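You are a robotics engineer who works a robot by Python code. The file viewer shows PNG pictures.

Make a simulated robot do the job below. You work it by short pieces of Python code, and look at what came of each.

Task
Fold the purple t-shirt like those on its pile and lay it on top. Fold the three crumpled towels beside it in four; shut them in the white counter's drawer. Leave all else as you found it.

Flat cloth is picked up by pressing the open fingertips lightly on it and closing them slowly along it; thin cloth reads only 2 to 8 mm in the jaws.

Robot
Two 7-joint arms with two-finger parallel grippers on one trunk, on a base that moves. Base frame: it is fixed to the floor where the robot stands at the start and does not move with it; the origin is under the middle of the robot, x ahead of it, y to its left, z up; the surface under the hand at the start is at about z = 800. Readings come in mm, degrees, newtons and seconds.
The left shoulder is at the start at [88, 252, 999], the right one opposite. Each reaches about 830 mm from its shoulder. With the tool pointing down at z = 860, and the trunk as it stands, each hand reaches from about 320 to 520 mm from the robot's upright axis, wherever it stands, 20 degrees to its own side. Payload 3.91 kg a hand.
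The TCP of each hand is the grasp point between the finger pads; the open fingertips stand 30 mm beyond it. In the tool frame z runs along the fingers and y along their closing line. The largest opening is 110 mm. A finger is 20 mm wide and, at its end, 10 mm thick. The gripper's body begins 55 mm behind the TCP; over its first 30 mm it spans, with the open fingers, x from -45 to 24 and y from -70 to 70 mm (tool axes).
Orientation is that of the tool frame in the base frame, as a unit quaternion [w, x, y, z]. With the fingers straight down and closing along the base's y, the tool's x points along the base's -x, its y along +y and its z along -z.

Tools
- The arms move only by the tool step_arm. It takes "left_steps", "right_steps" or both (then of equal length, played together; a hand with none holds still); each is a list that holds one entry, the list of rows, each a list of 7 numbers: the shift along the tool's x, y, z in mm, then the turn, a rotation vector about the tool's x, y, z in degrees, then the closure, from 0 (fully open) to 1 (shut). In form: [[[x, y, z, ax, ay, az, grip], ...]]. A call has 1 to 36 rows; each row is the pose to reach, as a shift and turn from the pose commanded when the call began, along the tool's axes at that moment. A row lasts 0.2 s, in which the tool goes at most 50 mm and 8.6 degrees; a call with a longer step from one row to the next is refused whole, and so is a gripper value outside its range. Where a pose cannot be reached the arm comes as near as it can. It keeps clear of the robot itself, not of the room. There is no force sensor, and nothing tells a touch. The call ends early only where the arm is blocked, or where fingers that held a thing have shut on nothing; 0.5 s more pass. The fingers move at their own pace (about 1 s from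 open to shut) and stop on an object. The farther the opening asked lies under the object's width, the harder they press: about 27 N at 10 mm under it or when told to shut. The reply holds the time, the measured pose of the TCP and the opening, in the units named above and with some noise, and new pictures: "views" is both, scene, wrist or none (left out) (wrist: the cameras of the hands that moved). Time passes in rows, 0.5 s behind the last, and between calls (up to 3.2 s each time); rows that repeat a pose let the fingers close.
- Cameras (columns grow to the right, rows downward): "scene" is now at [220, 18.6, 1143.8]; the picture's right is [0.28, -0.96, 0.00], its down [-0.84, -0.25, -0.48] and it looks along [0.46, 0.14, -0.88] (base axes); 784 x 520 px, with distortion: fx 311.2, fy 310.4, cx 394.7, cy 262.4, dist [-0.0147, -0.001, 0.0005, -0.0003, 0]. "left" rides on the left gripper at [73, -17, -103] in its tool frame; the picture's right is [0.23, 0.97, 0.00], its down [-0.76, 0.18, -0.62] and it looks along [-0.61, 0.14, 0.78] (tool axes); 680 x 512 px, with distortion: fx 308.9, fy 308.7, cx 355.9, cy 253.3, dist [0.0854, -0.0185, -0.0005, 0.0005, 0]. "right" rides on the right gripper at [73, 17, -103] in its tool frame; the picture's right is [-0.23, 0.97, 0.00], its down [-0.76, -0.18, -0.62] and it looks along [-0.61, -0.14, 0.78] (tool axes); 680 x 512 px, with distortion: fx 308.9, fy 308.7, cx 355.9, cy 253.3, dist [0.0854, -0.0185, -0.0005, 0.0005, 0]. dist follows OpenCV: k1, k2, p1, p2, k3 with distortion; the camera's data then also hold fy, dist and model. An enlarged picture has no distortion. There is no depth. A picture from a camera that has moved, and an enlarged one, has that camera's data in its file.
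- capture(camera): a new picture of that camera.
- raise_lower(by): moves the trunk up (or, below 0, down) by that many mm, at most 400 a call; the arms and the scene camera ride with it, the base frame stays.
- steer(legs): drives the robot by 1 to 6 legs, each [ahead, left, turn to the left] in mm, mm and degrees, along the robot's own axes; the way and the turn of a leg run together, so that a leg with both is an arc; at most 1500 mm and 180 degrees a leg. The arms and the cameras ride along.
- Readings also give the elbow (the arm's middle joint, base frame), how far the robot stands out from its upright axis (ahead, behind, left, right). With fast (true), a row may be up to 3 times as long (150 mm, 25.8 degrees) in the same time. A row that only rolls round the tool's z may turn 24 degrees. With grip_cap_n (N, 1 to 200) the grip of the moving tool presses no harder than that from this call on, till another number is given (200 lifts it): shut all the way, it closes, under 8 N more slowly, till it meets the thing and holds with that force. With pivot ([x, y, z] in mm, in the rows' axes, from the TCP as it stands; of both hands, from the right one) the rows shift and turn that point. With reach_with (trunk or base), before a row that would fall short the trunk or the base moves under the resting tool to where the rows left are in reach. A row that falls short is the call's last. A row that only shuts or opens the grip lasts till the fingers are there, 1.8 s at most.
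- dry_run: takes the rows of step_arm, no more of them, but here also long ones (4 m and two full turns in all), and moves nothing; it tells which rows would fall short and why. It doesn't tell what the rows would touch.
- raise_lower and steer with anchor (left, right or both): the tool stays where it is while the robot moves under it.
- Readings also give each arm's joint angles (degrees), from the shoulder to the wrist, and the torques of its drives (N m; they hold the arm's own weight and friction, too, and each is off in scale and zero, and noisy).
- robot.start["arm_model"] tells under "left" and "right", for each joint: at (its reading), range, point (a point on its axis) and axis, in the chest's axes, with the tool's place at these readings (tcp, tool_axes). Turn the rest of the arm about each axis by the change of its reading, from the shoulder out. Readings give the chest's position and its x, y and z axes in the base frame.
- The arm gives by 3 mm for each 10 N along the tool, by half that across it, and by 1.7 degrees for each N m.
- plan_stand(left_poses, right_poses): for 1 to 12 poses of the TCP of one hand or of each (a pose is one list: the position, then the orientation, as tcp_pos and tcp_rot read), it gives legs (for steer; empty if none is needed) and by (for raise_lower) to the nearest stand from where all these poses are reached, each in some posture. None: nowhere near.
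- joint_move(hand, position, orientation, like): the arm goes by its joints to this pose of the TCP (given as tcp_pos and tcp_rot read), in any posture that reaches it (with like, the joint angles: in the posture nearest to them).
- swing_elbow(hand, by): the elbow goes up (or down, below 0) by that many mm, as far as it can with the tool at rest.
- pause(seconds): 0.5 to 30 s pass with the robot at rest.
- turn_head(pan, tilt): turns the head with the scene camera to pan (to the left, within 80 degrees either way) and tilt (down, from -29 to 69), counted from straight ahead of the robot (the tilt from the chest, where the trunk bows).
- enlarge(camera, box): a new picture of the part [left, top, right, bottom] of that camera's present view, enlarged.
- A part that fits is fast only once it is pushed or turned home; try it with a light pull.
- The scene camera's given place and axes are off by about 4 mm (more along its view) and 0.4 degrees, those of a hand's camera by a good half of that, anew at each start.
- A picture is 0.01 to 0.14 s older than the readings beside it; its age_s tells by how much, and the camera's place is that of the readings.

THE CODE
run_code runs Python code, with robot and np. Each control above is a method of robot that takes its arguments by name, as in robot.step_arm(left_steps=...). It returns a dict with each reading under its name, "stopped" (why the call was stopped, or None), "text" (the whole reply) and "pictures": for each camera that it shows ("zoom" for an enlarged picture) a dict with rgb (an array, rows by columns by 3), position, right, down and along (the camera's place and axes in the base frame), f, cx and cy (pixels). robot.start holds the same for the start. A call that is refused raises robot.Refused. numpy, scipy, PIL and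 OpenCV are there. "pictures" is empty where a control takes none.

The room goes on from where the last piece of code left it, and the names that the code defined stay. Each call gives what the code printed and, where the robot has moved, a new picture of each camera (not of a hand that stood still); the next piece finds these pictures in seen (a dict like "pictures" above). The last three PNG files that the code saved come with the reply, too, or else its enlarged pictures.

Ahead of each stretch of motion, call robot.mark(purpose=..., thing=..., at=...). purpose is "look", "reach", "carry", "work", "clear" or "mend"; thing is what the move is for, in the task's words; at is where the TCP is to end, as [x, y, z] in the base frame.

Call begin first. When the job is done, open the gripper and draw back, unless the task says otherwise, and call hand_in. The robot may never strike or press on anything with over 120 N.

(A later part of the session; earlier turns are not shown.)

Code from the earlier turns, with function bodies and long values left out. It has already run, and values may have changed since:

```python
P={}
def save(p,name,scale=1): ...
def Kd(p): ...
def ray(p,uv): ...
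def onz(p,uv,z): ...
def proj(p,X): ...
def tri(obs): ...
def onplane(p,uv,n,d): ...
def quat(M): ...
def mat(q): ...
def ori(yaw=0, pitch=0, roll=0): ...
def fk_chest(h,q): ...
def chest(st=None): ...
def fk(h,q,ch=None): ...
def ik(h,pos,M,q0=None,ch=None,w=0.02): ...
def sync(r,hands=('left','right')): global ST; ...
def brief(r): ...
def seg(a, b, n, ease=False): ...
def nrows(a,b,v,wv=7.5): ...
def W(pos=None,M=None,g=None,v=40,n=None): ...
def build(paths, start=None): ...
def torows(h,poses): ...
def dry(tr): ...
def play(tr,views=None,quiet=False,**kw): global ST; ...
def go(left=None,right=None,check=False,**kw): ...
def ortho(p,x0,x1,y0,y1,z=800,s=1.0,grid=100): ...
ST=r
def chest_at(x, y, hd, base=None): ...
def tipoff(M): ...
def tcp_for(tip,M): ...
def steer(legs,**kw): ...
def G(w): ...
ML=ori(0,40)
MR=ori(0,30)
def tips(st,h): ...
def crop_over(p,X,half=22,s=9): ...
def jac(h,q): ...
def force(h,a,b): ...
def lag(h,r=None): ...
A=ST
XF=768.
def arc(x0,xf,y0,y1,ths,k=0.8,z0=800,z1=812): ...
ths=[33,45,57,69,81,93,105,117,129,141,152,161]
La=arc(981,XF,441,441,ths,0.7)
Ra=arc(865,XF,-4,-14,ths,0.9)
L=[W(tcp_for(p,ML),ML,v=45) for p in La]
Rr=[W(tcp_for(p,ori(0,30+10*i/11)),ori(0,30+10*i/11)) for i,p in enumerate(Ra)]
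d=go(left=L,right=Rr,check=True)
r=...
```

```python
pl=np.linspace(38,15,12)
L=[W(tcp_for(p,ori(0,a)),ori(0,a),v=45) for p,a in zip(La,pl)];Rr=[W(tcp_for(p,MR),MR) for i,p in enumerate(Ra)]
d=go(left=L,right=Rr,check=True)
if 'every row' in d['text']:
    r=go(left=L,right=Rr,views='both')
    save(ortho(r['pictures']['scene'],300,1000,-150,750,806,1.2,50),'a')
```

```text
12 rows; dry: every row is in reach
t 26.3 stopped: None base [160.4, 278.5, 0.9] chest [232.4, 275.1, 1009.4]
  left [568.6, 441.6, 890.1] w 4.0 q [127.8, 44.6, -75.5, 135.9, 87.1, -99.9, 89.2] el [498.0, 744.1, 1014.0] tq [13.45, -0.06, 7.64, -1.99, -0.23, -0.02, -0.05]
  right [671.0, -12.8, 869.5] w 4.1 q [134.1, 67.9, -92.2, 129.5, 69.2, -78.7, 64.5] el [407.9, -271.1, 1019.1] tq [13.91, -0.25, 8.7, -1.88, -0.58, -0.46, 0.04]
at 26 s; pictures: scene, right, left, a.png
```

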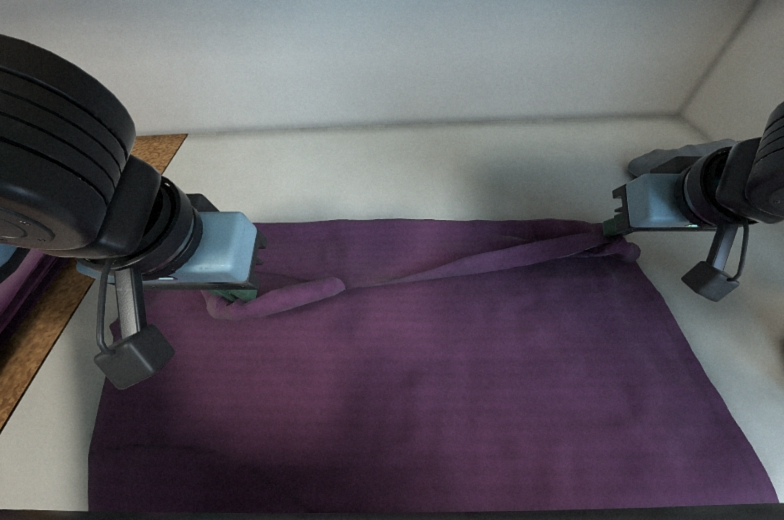

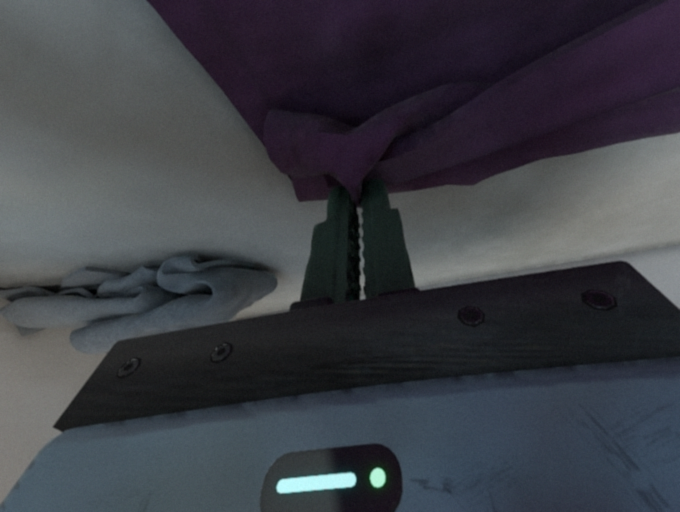

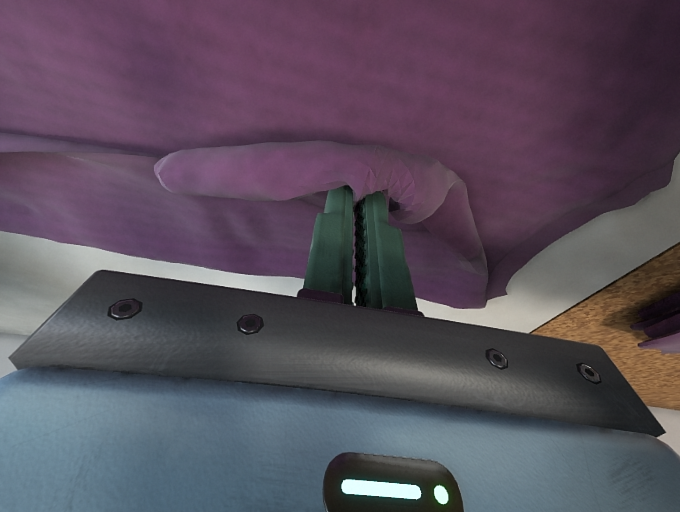

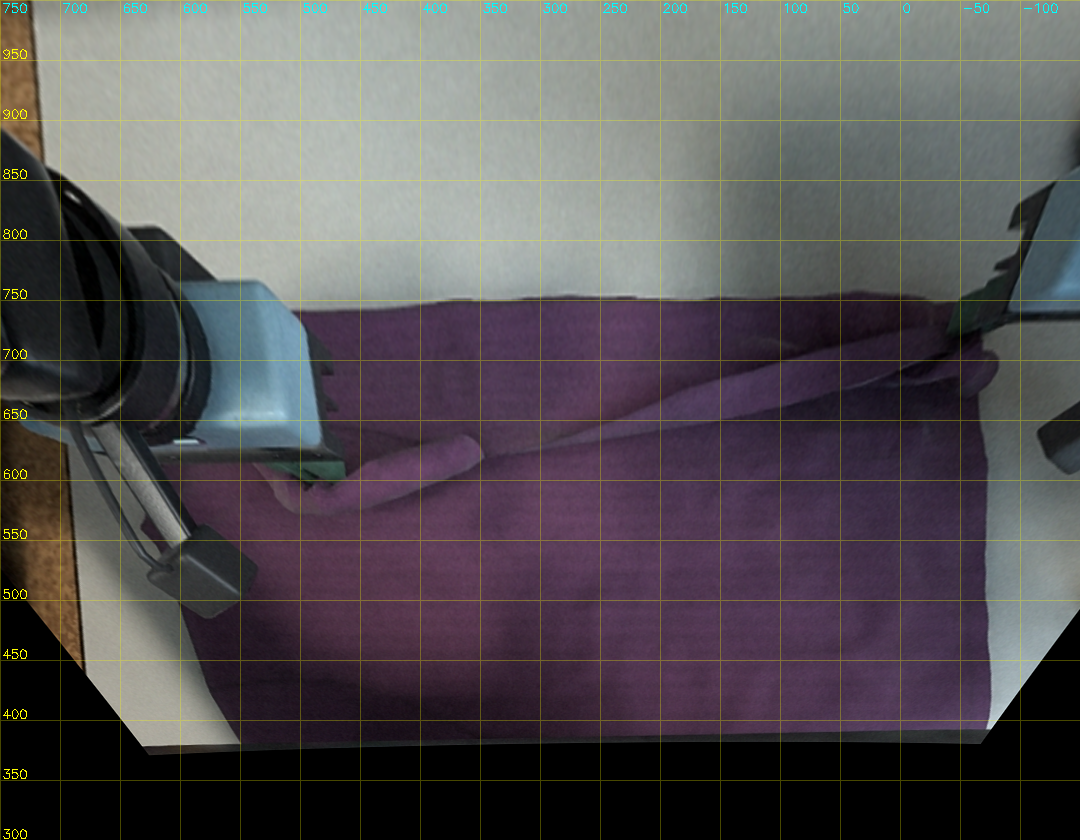

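```python
robot.mark(purpose='mend',thing='purple t-shirt, far fold line',at=[612,441,850])
def T(p,M,g=None,v=40,n=None): return W(tcp_for(p,M),M,g,v,n)
Lp=[([640,441,915],20),([730,441,950],28),([830,441,945],33),([880,441,915],35),([800,441,935],33),([720,441,915],27),([650,441,870],22),([615,441,830],22)]
Rp=[([710,-16,865],30),([760,-16,875],30),([805,-16,868],30),([828,-16,850],30),([795,-16,862],30),([760,-16,858],32),([735,-16,845],35),([720,-16,825],38)]
L=[T(p,ori(0,a),v=46) for p,a in Lp];Rr=[T(p,ori(0,a)) for p,a in Rp]
d=go(left=L,right=Rr,check=True)
if 'every row' in d['text']:
    r=go(left=L,right=Rr,views='both')
    save(ortho(r['pictures']['scene'],300,1000,-150,750,806,1.2,50),'a')
```

```text
18 rows; dry: every row is in reach
t 30.4 stopped: None base [160.4, 278.5, 0.9] chest [232.0, 275.2, 1010.8]
  left [612.8, 441.1, 861.4] w 4.0 q [123.6, 44.7, -79.6, 132.8, 73.0, -95.9, 84.7] el [499.0, 744.0, 995.0] tq [13.87, 0.89, 8.09, -1.18, -0.32, -0.03, -0.08]
  right [709.9, -15.6, 853.8] w 4.1 q [129.2, 66.8, -93.1, 126.3, 56.9, -71.5, 66.4] el [414.8, -268.1, 1007.2] tq [13.65, 1.77, 8.47, -1.73, -0.77, -0.28, -0.05]
at 30 s; pictures: scene, right, left, a.png
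```

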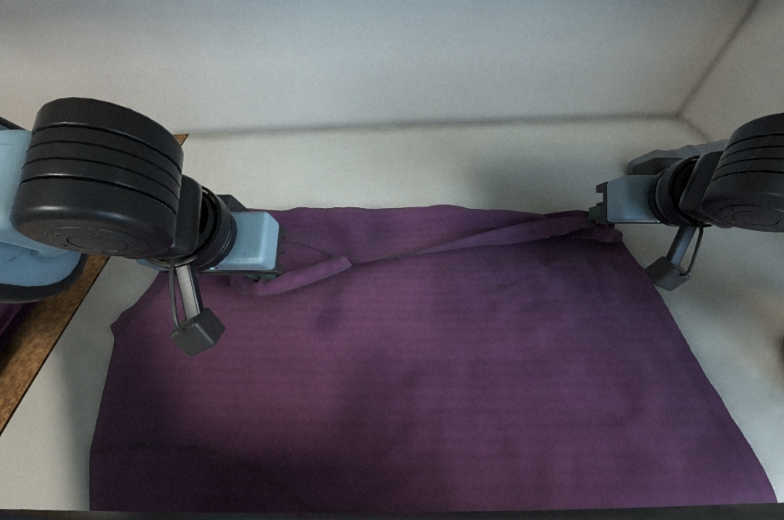

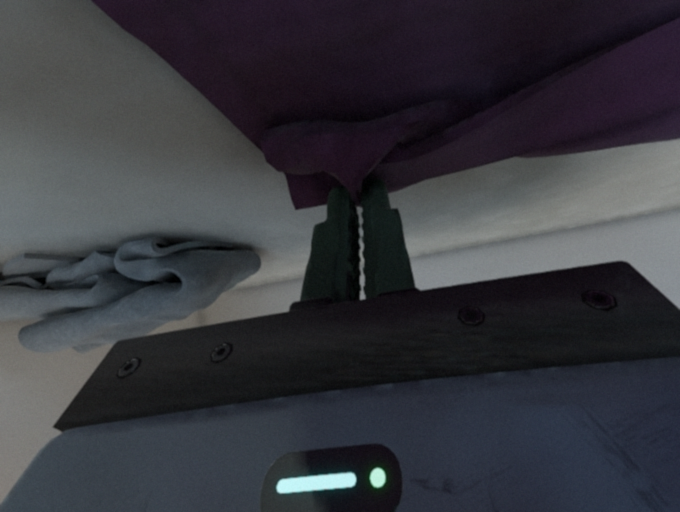

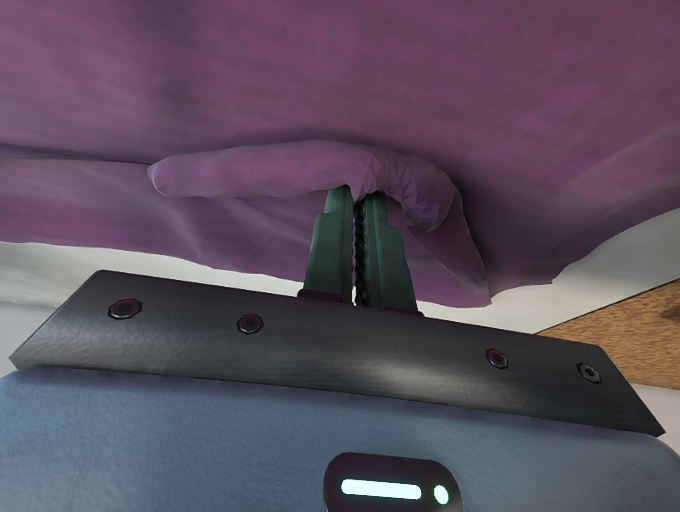

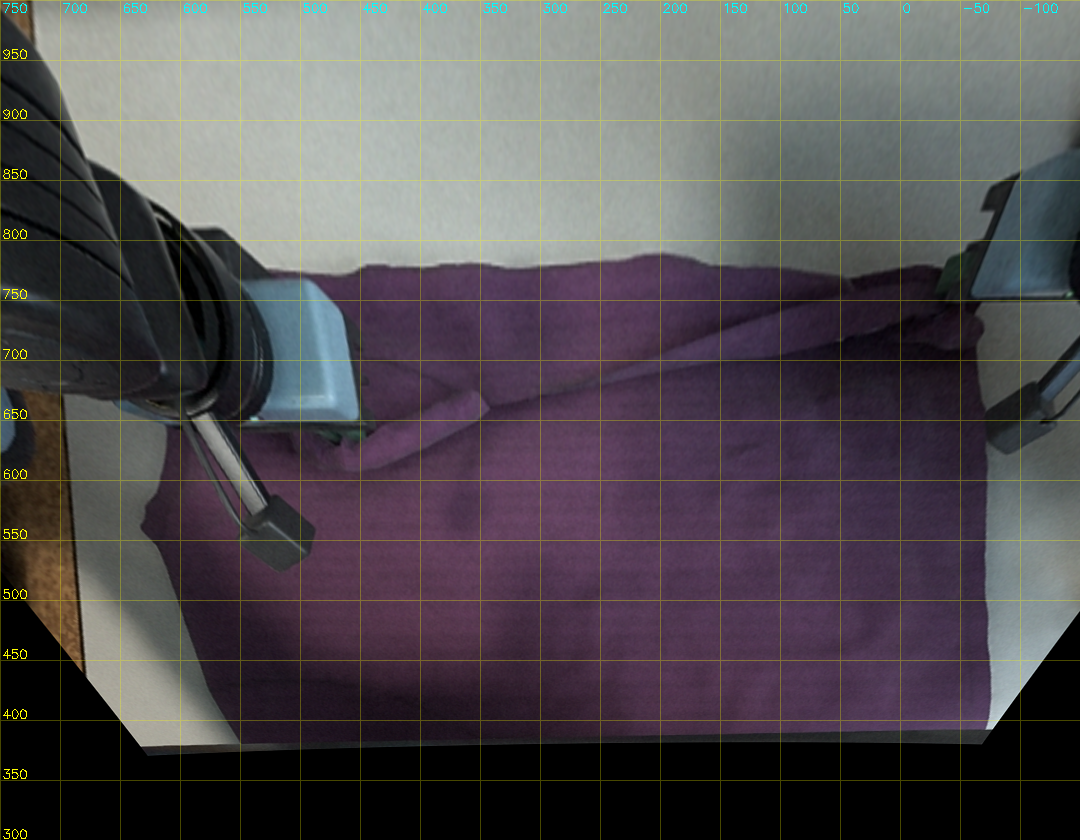

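```python
robot.mark(purpose='clear',thing='purple t-shirt, far side',at=[560,450,930])
L=[T([603,441,830],ori(0,22),G(45),n=3),T([560,441,835],ori(0,15),G(50),v=22),T([540,450,900],ori(0,0),G(50))]
Rr=[T([708,-20,827],ori(0,36),G(45),n=3),T([660,-24,830],ori(0,28),G(50),v=24),T([600,-30,895],ori(0,10),G(50))]
d=go(left=L,right=Rr,check=True)
if 'every row' in d['text']:
    r=go(left=L,right=Rr,views='both')
    save(ortho(r['pictures']['scene'],300,1000,-150,750,806,1.2,50),'a')
```

```text
8 rows; dry: every row is in reach
t 32.6 stopped: None base [160.4, 278.5, 0.9] chest [232.3, 275.1, 1010.4]
  left [540.6, 450.2, 929.9] w 50.9 q [134.3, 45.0, -74.5, 129.4, 108.6, -102.4, 86.4] el [493.0, 746.0, 1044.0] tq [12.77, -0.79, 7.07, -1.98, -0.19, 0.08, 0.0]
  right [605.6, -30.3, 926.0] w 50.5 q [142.8, 69.1, -86.8, 126.2, 97.7, -96.3, 58.4] el [396.0, -274.9, 1043.0] tq [12.32, -1.9, 7.62, -3.19, -0.35, -0.44, -0.01]
at 33 s; pictures: scene, right, left, a.png
```

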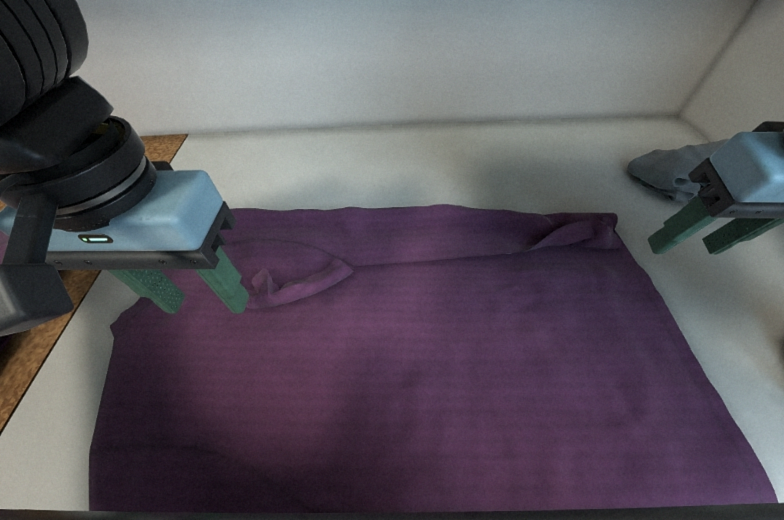

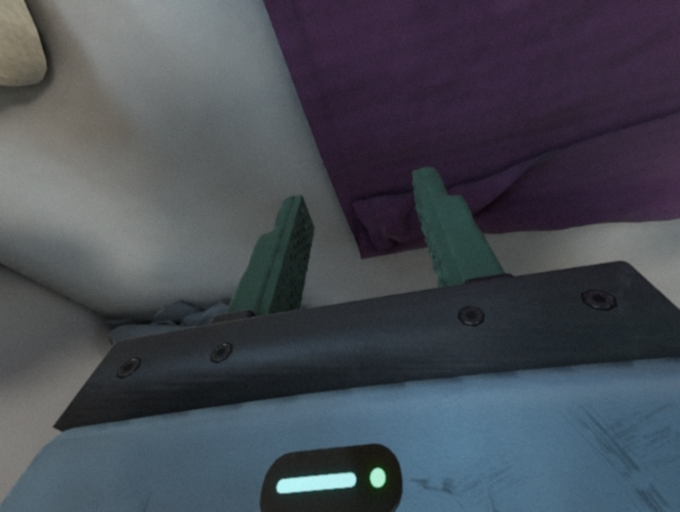

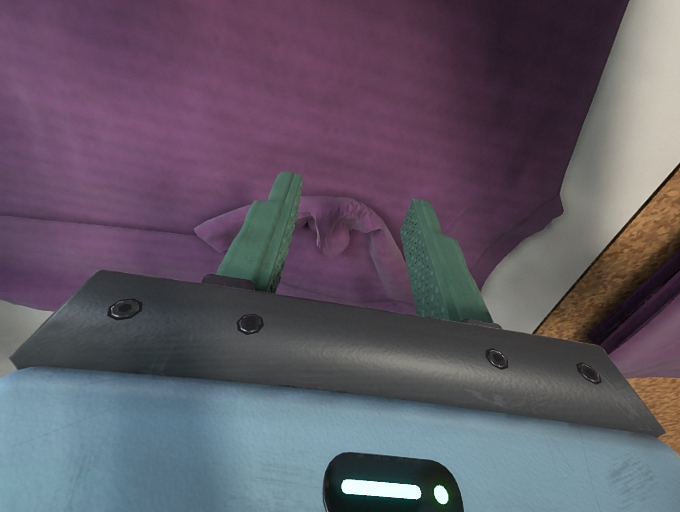

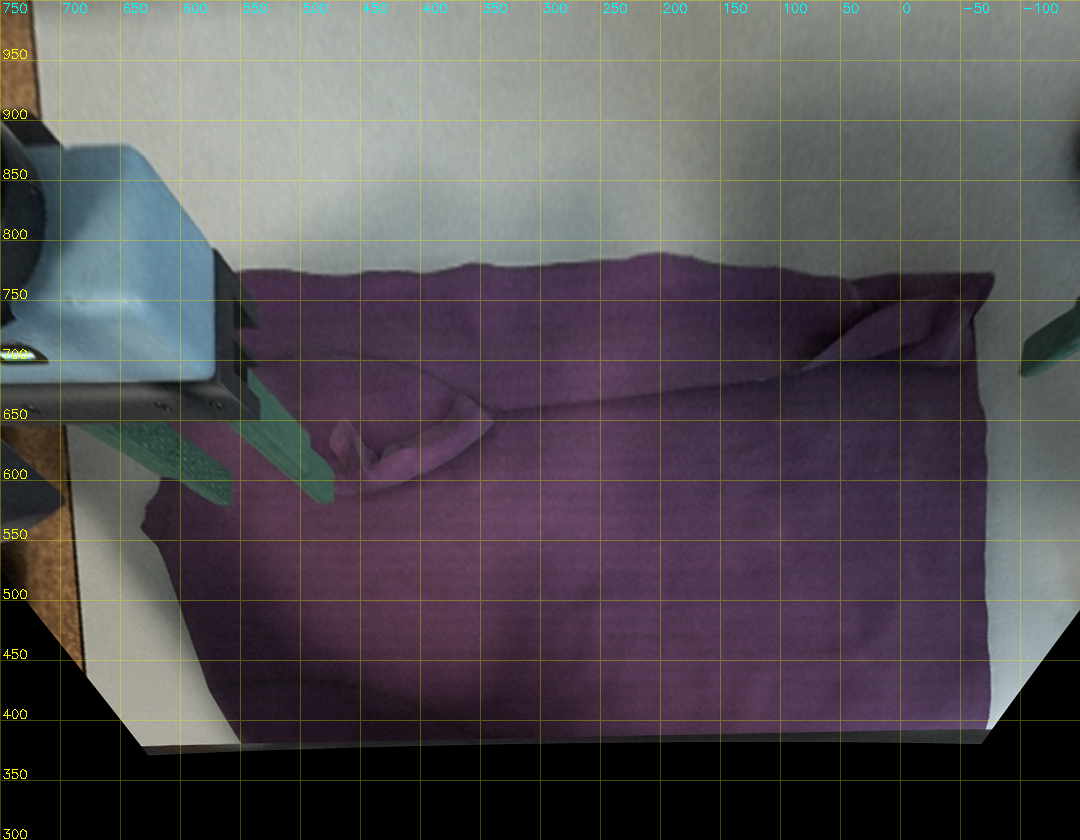

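```python
def zoom(cam,box,name=None,gam=0.75):
    z=robot.enlarge(camera=cam,box=[int(b) for b in box])['pictures']['zoom']
    if name: save(bright(z['rgb'],gam),name)
    return z
def bright(im,gam=0.75):
    f=im/255.;f=f/max(np.percentile(f,99.5),0.2);return (255*np.clip(f,0,1)**gam).astype('u1')
za=zoom('scene',[210,215,375,325],'a');zb=zoom('scene',[500,185,650,285],'b');zc=zoom('left',[170,140,450,330],'c')
```

```text
at 33 s; pictures: a.png, b.png, c.png
```

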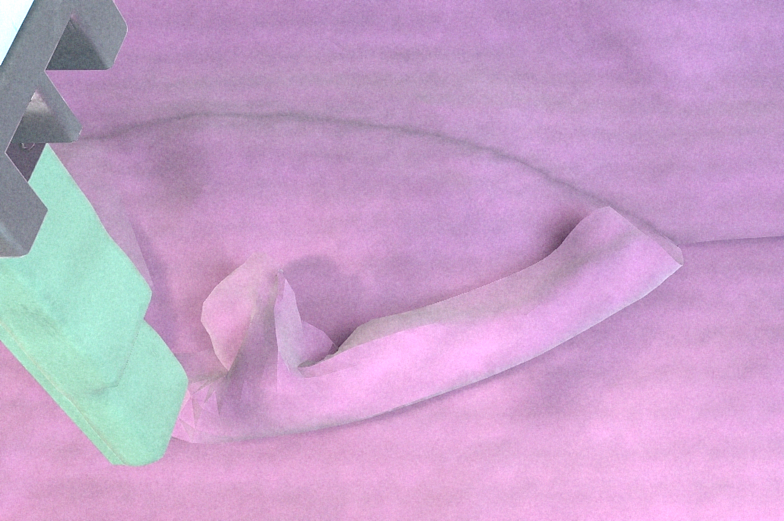

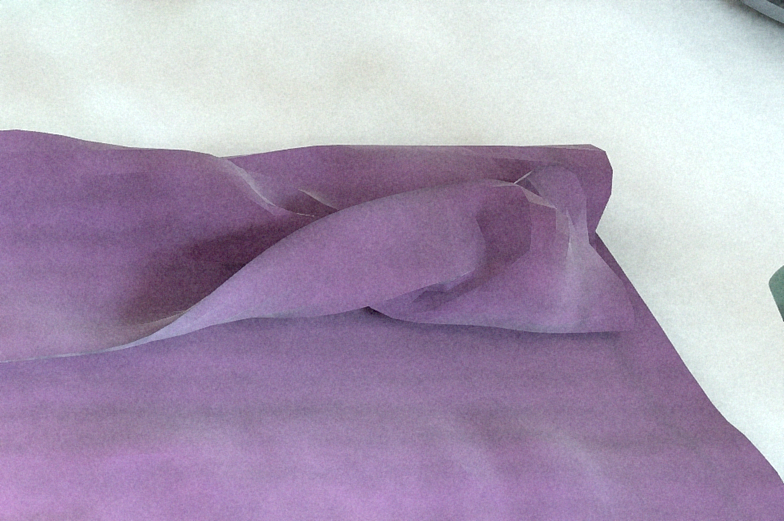

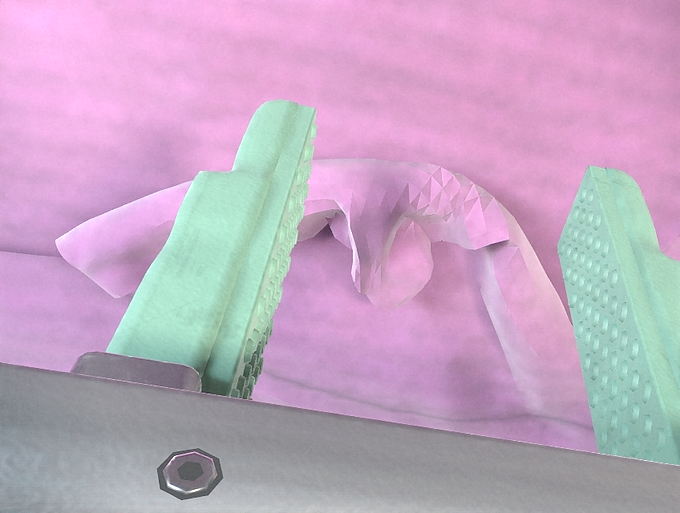

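```python
robot.mark(purpose='work',thing='purple t-shirt, smooth the flap',at=[520,452,840])
M0=ori(0,0);M1=ori(0,12)
L=[T([680,452,850],M1,G(30),v=45),T([682,452,809],M1,v=20),T([600,452,809],M0,v=22),T([525,452,809],M0,v=22),T([500,452,880],M0,G(50))]
Rr=[T([760,-8,850],M1,G(30),v=45),T([760,-8,809],M1,v=20),T([700,-10,809],M0,v=22),T([645,-14,809],M0,v=22),T([600,-25,880],M0,G(50))]
d=go(left=L,right=Rr,check=True)
if 'every row' in d['text']:
    r=go(left=L,right=Rr,views='both')
    save(bright(ortho(r['pictures']['scene'],300,1000,-150,750,806,1.2,50),1),'a')
```

```text
18 rows; dry: every row is in reach
t 36.7 stopped: None base [160.4, 278.5, 0.9] chest [232.4, 275.3, 1009.8]
  left [500.4, 452.6, 910.1] w 49.9 q [132.6, 46.9, -73.8, 138.3, 108.9, -100.2, 92.8] el [487.3, 754.1, 1035.0] tq [11.71, -0.65, 6.59, -2.0, 0.05, 0.02, 0.0]
  right [600.4, -25.7, 910.0] w 50.4 q [140.3, 65.8, -87.8, 121.5, 103.2, -99.7, 57.8] el [415.0, -266.2, 1040.0] tq [14.08, -1.2, 7.91, -2.88, -0.04, -0.68, -0.09]
at 37 s; pictures: scene, right, left, a.png
```

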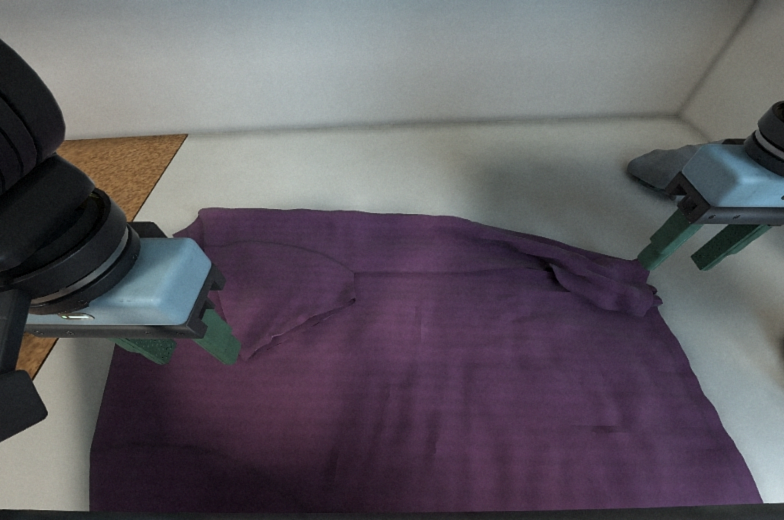

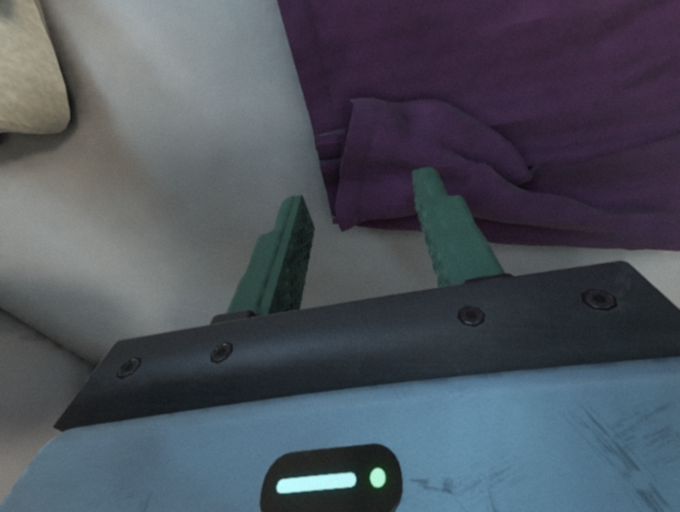

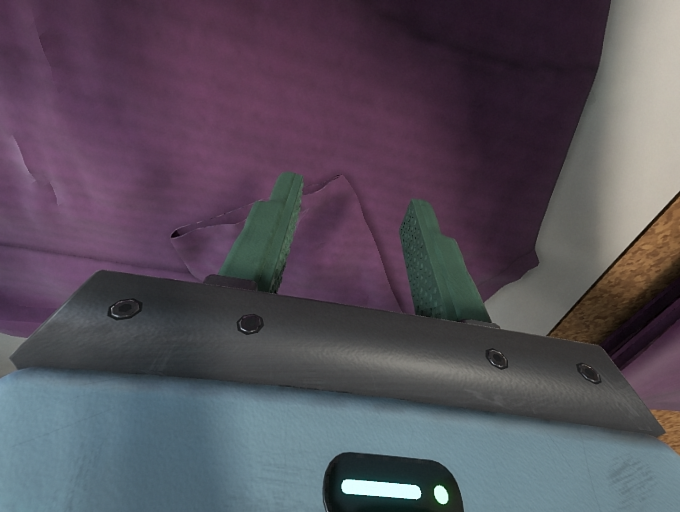

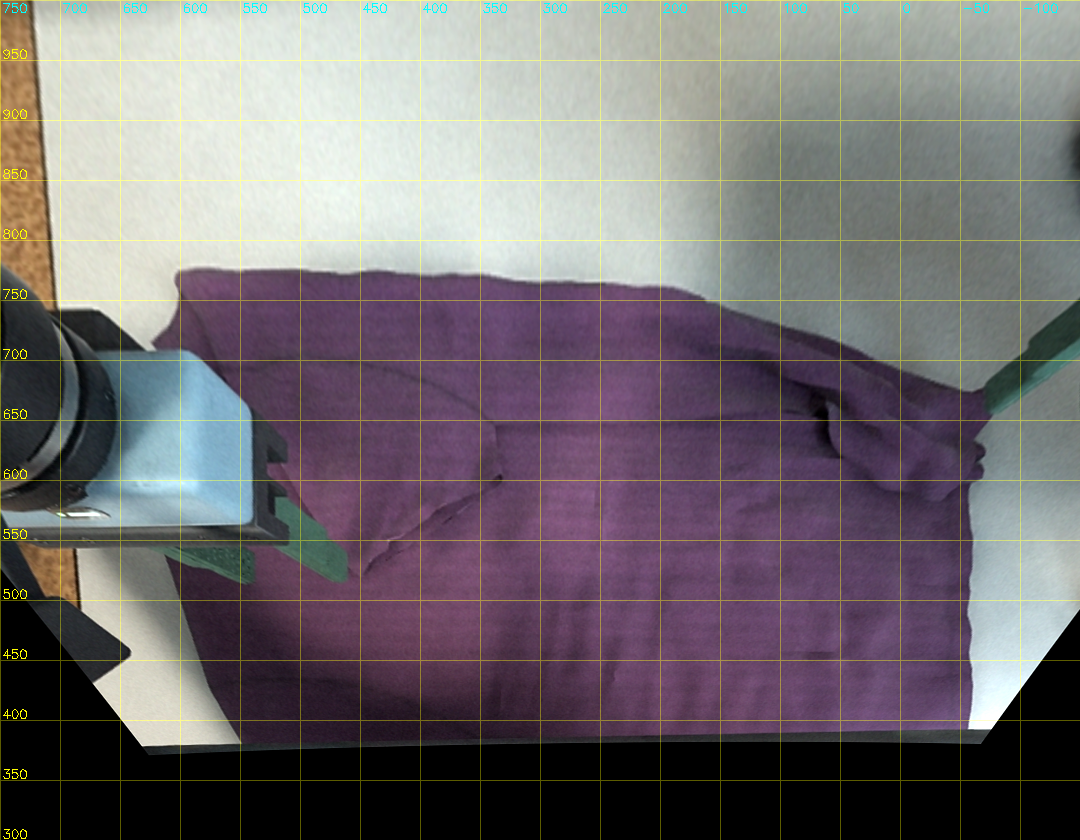

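```python
P['s10']=seen['scene'];P['r10']=seen['right']
zb=zoom('scene',[470,200,690,346],'b');zc=zoom('right',[290,70,560,270],'c')
save(bright(ortho(P['r10'],480,830,-150,250,808,2.5,50),0.8),'a')
```

```text
at 37 s; pictures: b.png, c.png, a.png
```

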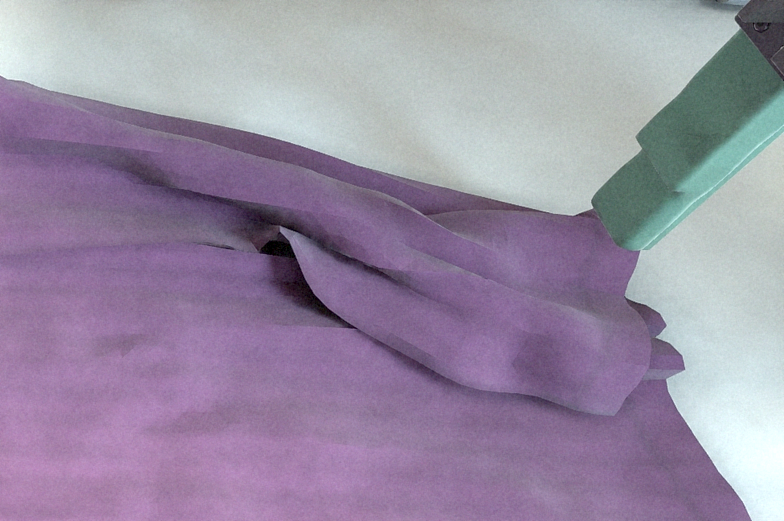

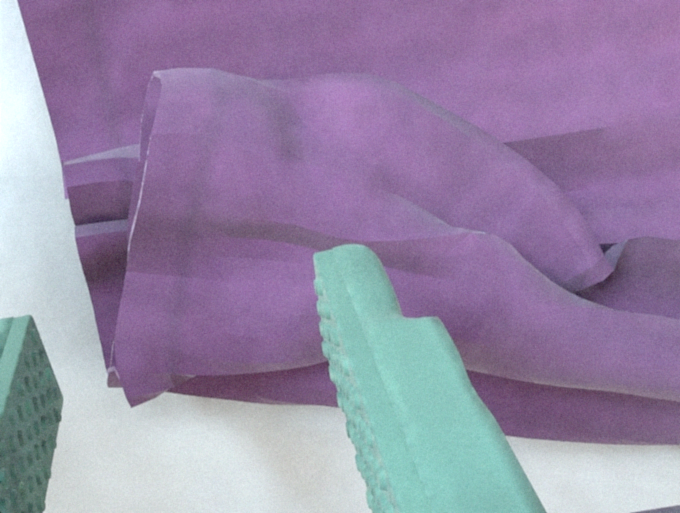

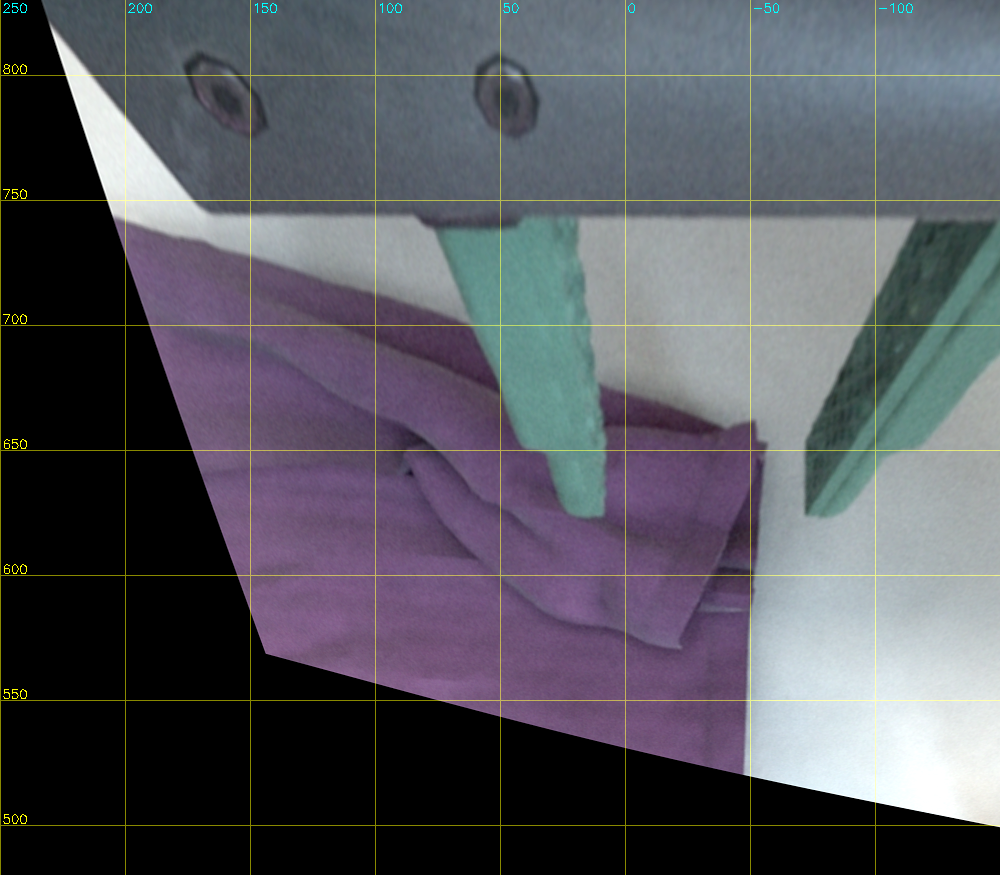

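```python
robot.mark(purpose='mend',thing='purple t-shirt, hem corner',at=[752,-32,830])
A=ST
Rr=[T([648,-22,845],M0,G(28),v=40),T([648,-22,800],M0,v=15)]
r=go(right=Rr);print(force('right',A,r),lag('right'))
r=go(right=[T([752,-33,799.5],M0,v=15)],views='both');print(force('right',A,r),lag('right'))
save(bright(ortho(r['pictures']['scene'],300,1000,-150,750,806,1.2,50),1),'a')
```

```text
t 38.1 stopped: None base [160.4, 278.5, 0.9] chest [231.6, 275.3, 1010.8]
  left [500.0, 452.5, 909.7] w 49.9 q [132.4, 46.9, -74.0, 138.3, 108.7, -100.2, 92.9] el [487.1, 753.9, 1035.9] tq [11.73, 0.23, 6.82, -2.32, -0.1, 0.1, -0.02]
  right [649.4, -21.7, 833.7] w 28.2 q [131.8, 61.3, -93.1, 113.9, 93.4, -90.5, 53.5] el [440.9, -251.1, 1016.9] tq [11.02, 0.68, 5.48, -1.21, 0.14, -0.5, -0.1]
[4.8 1.9 5. ] (array([1.4, 0.3, 3.7]), array([ 0.2, -0.5,  0. ]))
t 39.9 stopped: None base [160.4, 278.5, 0.9] chest [230.8, 275.4, 1012.2]
  left [499.7, 452.6, 909.8] w 49.9 q [132.2, 46.9, -74.1, 138.4, 108.4, -100.1, 92.8] el [487.1, 753.9, 1035.9] tq [11.97, 0.13, 6.7, -2.3, -0.09, 0.01, -0.05]
  right [751.4, -31.8, 833.7] w 28.3 q [130.1, 49.0, -92.6, 87.5, 93.1, -90.6, 39.2] el [495.0, -205.0, 1017.1] tq [14.6, 0.81, 6.09, -2.11, -0.87, 0.07, -0.01]
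[0.8 2.9 0.3] (array([-0.6,  1.2,  4.2]), array([ 0.3, -0.1,  0.1]))
at 40 s; pictures: scene, right, a.png
```

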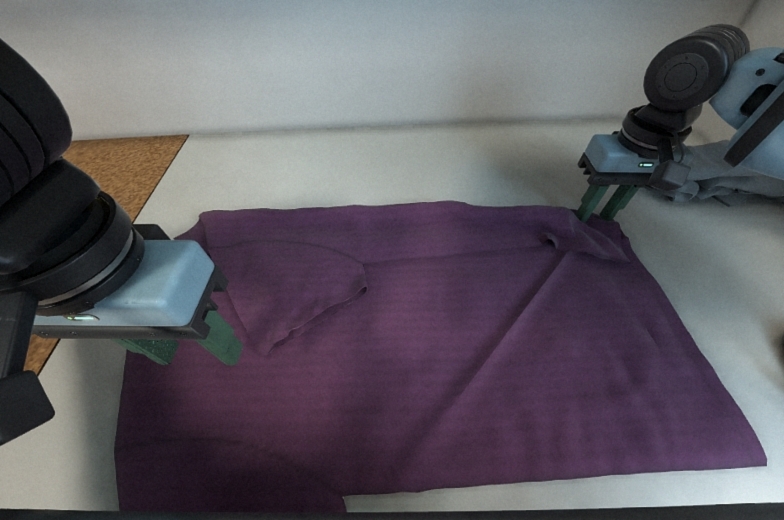

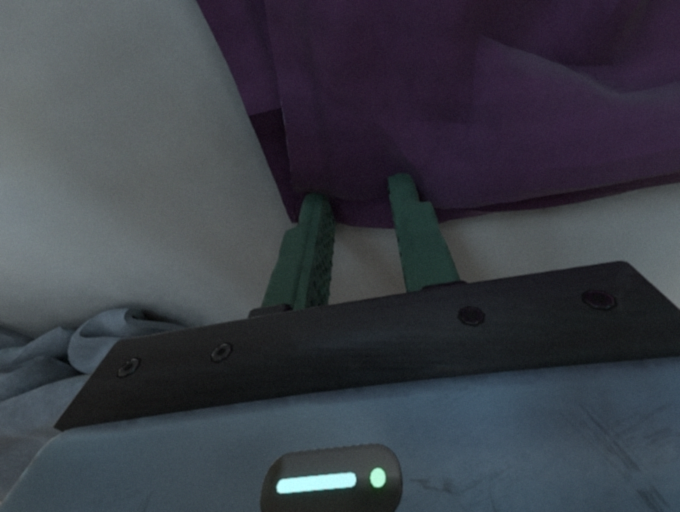

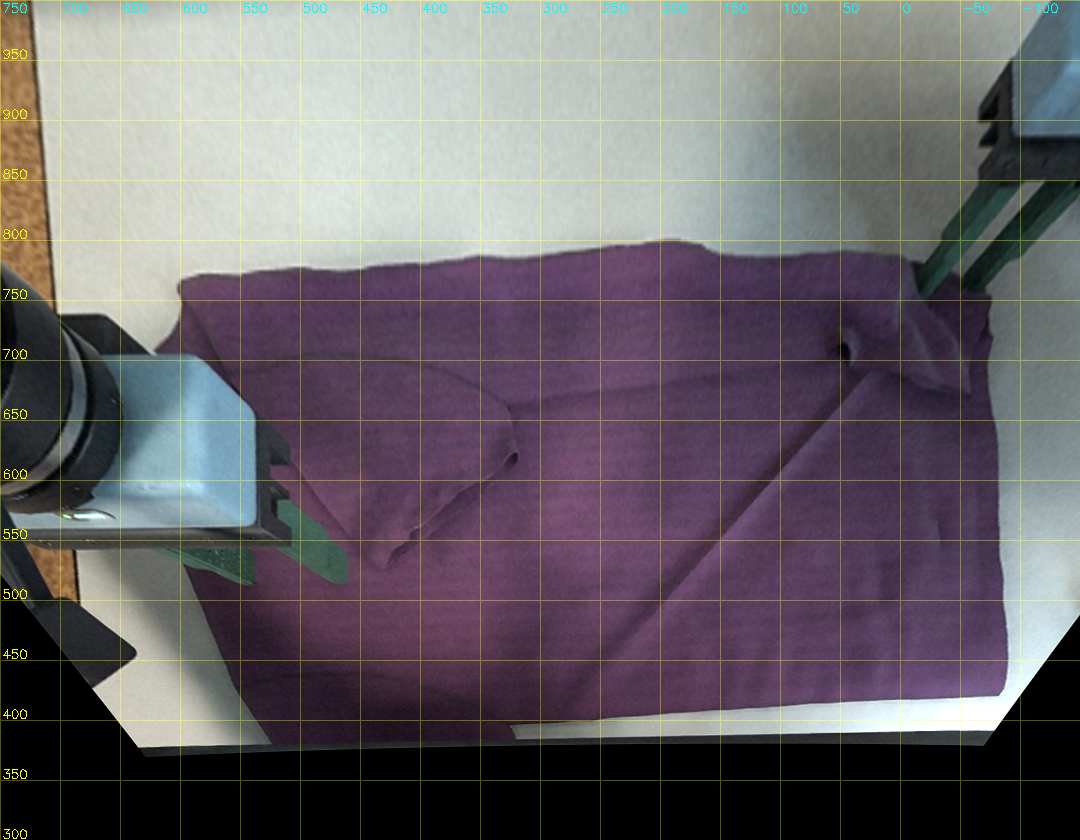

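```python
for yaw,pt in((-60,20),(-70,30),(-50,30),(-80,15)):
    Mx=ori(yaw,pt)
    L=[T([540,250,900],ori(yaw/2,pt/2),G(30),v=45),T([540,30,850],Mx,v=45),T([540,15,799],Mx,v=15),T([495,15,799],Mx,v=12)]
    print(yaw,pt,ik('left',tcp_for([495,15,799],Mx),Mx)[0].round());go(left=L,check=True)
```

```text
-60 20 [128. -21. -90.  90.  76. -75.  52.]
18 rows; dry: left hand would fall short: row 9, 10, 11, 12, 13, 14, 15, 16, 17, 18 (row 9: the arm would meet the robot's body; short by 11.0 mm and 2.0 degrees; no clear posture reaches the last pose from here; it does with the base -71.0 mm ahead and -71.0 to the left; it does with the tool turned by [-14.0, 24.0, -10.0] degrees about the base axes; with reach_with the robot looks for a place from which the rows are in reach)
-70 30 [128. -17. -93.  97.  70. -65.  49.]
20 rows; dry: left hand would fall short: row 17, 18, 19, 20 (row 17: the arm would meet the robot's body; short by 8.0 mm and 0.0 degrees; the last pose is in reach with the trunk moved by 50.0 mm; with reach_with the robot looks for a place from which the rows are in reach)
-50 30 [124. -21. -90.  97.  60. -79.  69.]
18 rows; dry: left hand would fall short: row 10, 11, 12, 13, 14, 15, 16, 17, 18 (row 10: the arm would meet the robot's body; short by 43.0 mm and 6.0 degrees; no clear posture reaches the last pose from here; it does with the base -71.0 mm ahead and -71.0 to the left; it does with the tool turned by [-8.0, 10.0, -8.0] degrees about the base axes; with reach_with the robot looks for a place from which the rows are in reach)
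-80 15 [128. -21. -90.  86.  86. -73.  27.]
20 rows; dry: left hand would fall short: row 11, 12, 13, 14, 15, 16, 17, 18, 19, 20 (row 11: the arm would meet the robot's body; short by 25.0 mm and 5.0 degrees; no clear posture reaches the last pose from here; it does with the base -71.0 mm ahead and -71.0 to the left; it does with the tool turned by [-30.0, -5.0, 0.0] degrees about the base axes; with reach_with the robot looks for a place from which the rows are in reach)
at 40 s; pictures: scene
```

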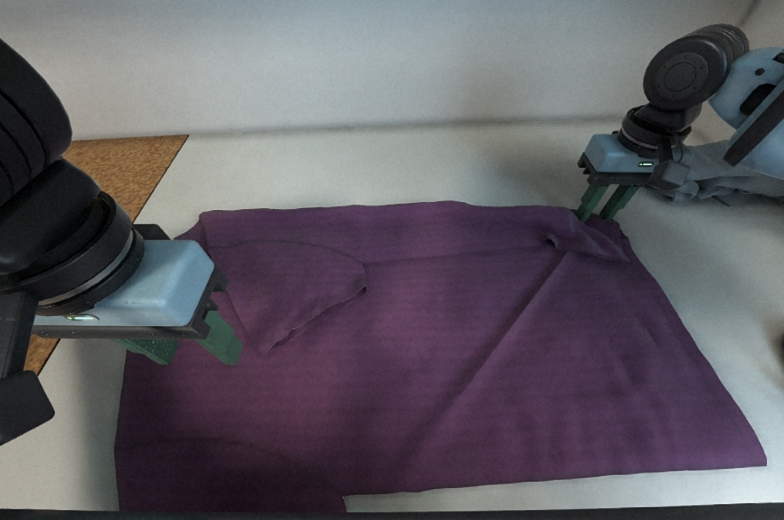

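```python
Mx=ori(-68,35)
L=[T([580,250,890],ori(-34,18),G(30),v=45),T([595,10,845],Mx,v=45),T([595,-15,799],Mx,v=18),T([548,-15,799],Mx,v=12)]
d=go(left=L,check=True)
if 'every row' in d['text']:
    robot.mark(purpose='mend',thing='purple t-shirt, pleat at the hem',at=[548,-5,830])
    r=go(left=L,views='both');print(lag('left'),lag('right'))
    save(bright(ortho(r['pictures']['scene'],300,1000,-150,750,806,1.2,50),1),'a')
    zoom('right',[180,0,520,255],'b')
```

```text
19 rows; dry: left hand would fall short: row 13, 14, 15, 16, 17, 18, 19 (row 13: the arm would meet the robot's body; short by 7.0 mm and 0.0 degrees; the last pose is in reach with the trunk moved by 100.0 mm; with reach_with the robot looks for a place from which the rows are in reach)
at 40 s; pictures: scene
```

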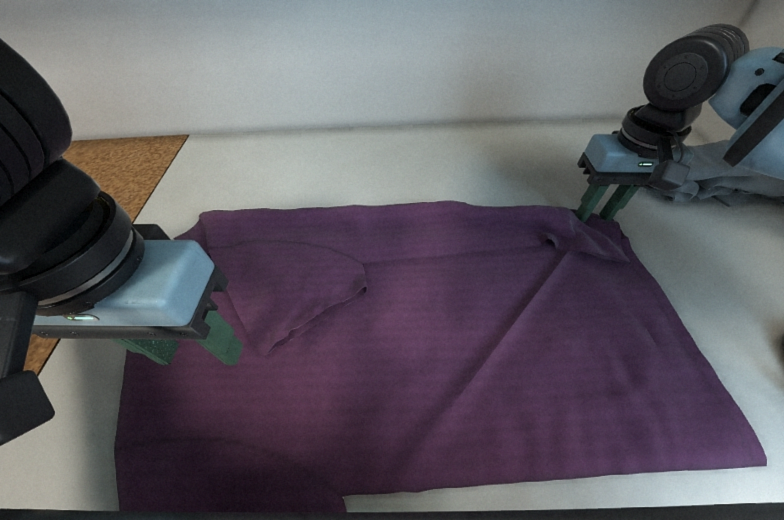

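```python
for yaw,pt,x,y in((-80,40,595,-15),(-90,35,595,-15),(-75,35,595,15),(-85,35,600,0),(-70,35,615,10)):
    Mx=ori(yaw,pt)
    L=[T([580,250,890],ori(yaw/2,pt/2),G(30),v=45),T([x,y+25,845],Mx,v=45),T([x,y,799],Mx,v=18),T([x-47,y,799],Mx,v=12)]
    print(yaw,pt,x,y);d=go(left=L,check=True)
```

```text
-80 40 595 -15
19 rows; dry: every row is in reach
-90 35 595 -15
21 rows; dry: left hand would fall short: row 17, 18, 19, 20, 21 (row 17: the arm would meet the robot's body; short by 14.0 mm and 0.0 degrees; the last pose is in reach with the trunk moved by 50.0 mm; with reach_with the robot looks for a place from which the rows are in reach)
-75 35 595 15
19 rows; dry: every row is in reach
-85 35 600 0
21 rows; dry: every row is in reach
-70 35 615 10
19 rows; dry: every row is in reach
at 40 s; pictures: scene
```

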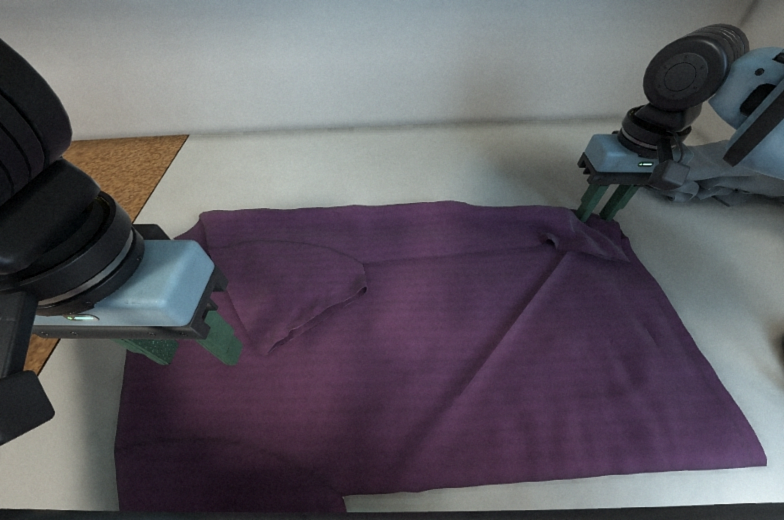

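```python
yaw,pt,x,y=-80,40,595,-15;Mx=ori(yaw,pt)
L=[T([580,250,890],ori(yaw/2,pt/2),G(30),v=45),T([x,y+25,845],Mx,v=45),T([x,y,799],Mx,v=18),T([x-47,y,799],Mx,v=12)]
robot.mark(purpose='mend',thing='purple t-shirt, pleat at the hem',at=[548,-5,830])
r=go(left=L,views='both');print(lag('left'),lag('right'))
save(bright(ortho(r['pictures']['scene'],300,1000,-150,750,806,1.2,50),1),'a')
zoom('right',[180,0,520,255],'b')
```

```text
t 44.8 stopped: None base [160.4, 278.5, 0.9] chest [231.1, 275.6, 1010.8]
  left [545.6, -3.4, 828.2] w 29.9 q [116.7, -13.9, -87.0, 89.3, 64.9, -57.9, 25.5] el [558.1, 423.1, 951.1] tq [14.12, -2.25, 9.34, 0.71, -0.26, 0.69, -0.09]
  right [752.2, -32.3, 833.7] w 28.3 q [131.2, 48.8, -94.1, 87.1, 93.9, -90.3, 38.8] el [495.9, -203.9, 1020.1] tq [14.85, 1.05, 5.48, -2.56, -0.73, -0.17, -0.02]
(array([-0.4,  0.2, -0.2]), array([-0.2, -0.1, -0.2])) (array([0.2, 0.7, 4.2]), array([0.2, 0.2, 0.2]))
at 45 s; pictures: scene, left, a.png, b.png
```

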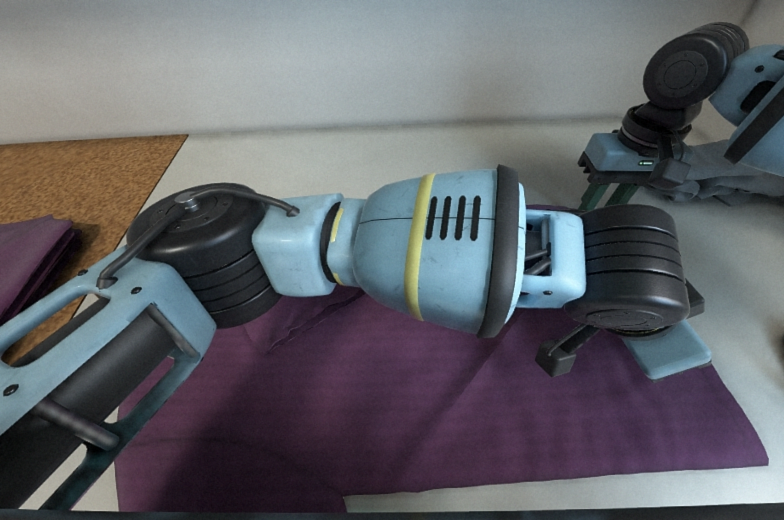

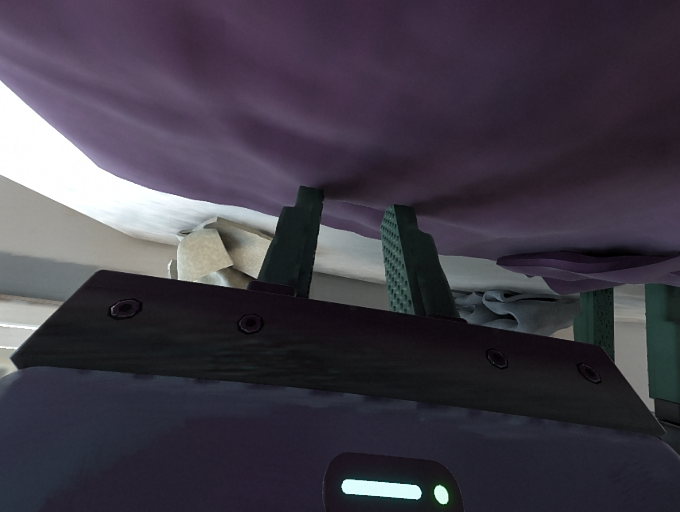

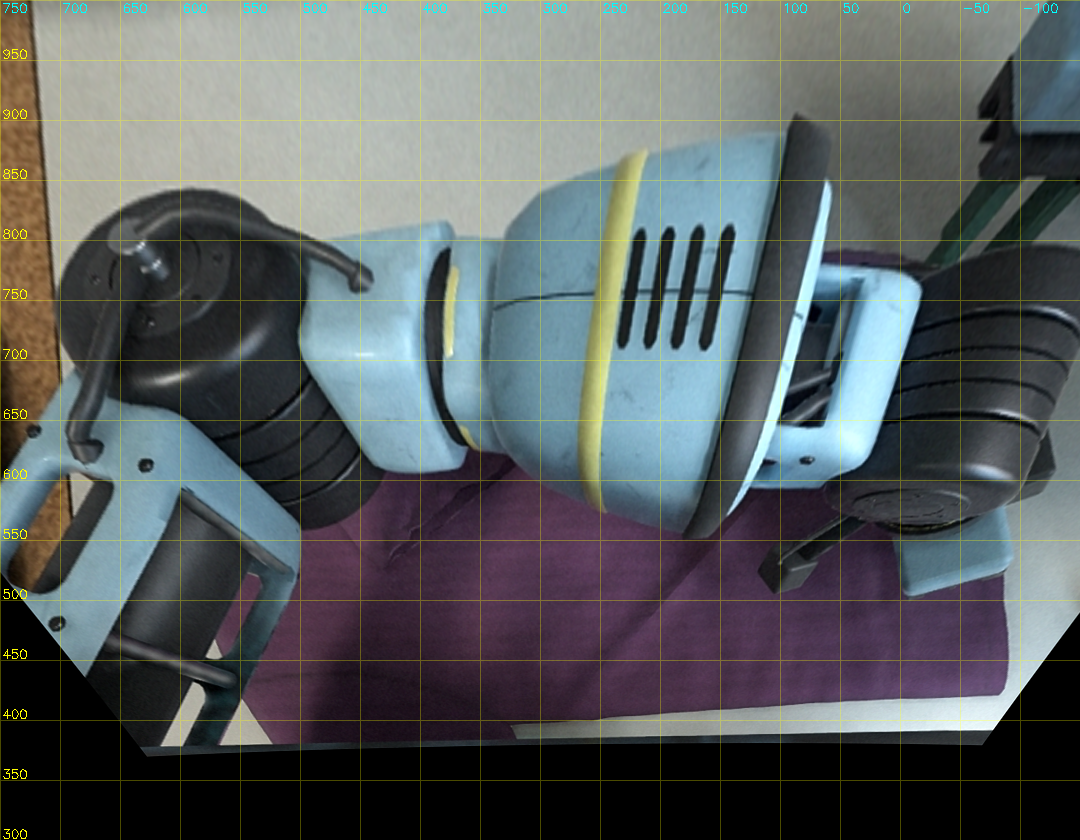

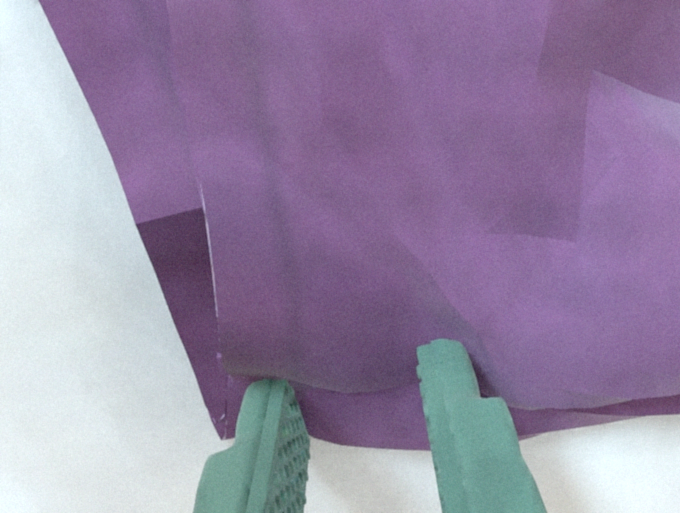

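```python
L=[T([548,-15,795],Mx,v=18),T([505,-12,795],Mx,v=11)]
d=go(left=L,check=True)
if 'every row' not in d['text']:
    L=[T([570,-15,812],Mx,v=25),T([598,-15,808],Mx,v=28),T([598,-15,795],Mx,v=13),T([550,-15,795],Mx,v=12)]
    d=go(left=L,check=True)
if 'every row' in d['text']:
    r=go(left=L,views='both');print(lag('left'),lag('right'))
    zoom('right',[180,0,520,255],'b')
```

```text
5 rows; dry: every row is in reach
t 46.2 stopped: None base [160.4, 278.5, 0.9] chest [231.1, 275.7, 1010.8]
  left [505.3, -0.4, 826.8] w 30.0 q [115.9, -14.5, -88.0, 96.2, 59.3, -60.6, 33.8] el [556.2, 420.1, 945.9] tq [10.9, -2.84, 6.64, 1.96, 0.67, 0.24, 0.1]
  right [752.1, -32.3, 833.7] w 28.2 q [131.2, 48.8, -94.1, 87.0, 94.0, -90.3, 38.8] el [495.9, -203.9, 1020.1] tq [14.91, 0.81, 5.47, -2.36, -0.78, -0.07, -0.02]
(array([2.3, 0.2, 2.4]), array([-0.5, -0.6, -0. ])) (array([0.1, 0.7, 4.2]), array([0.2, 0.3, 0.2]))
at 46 s; pictures: scene, left, b.png
```

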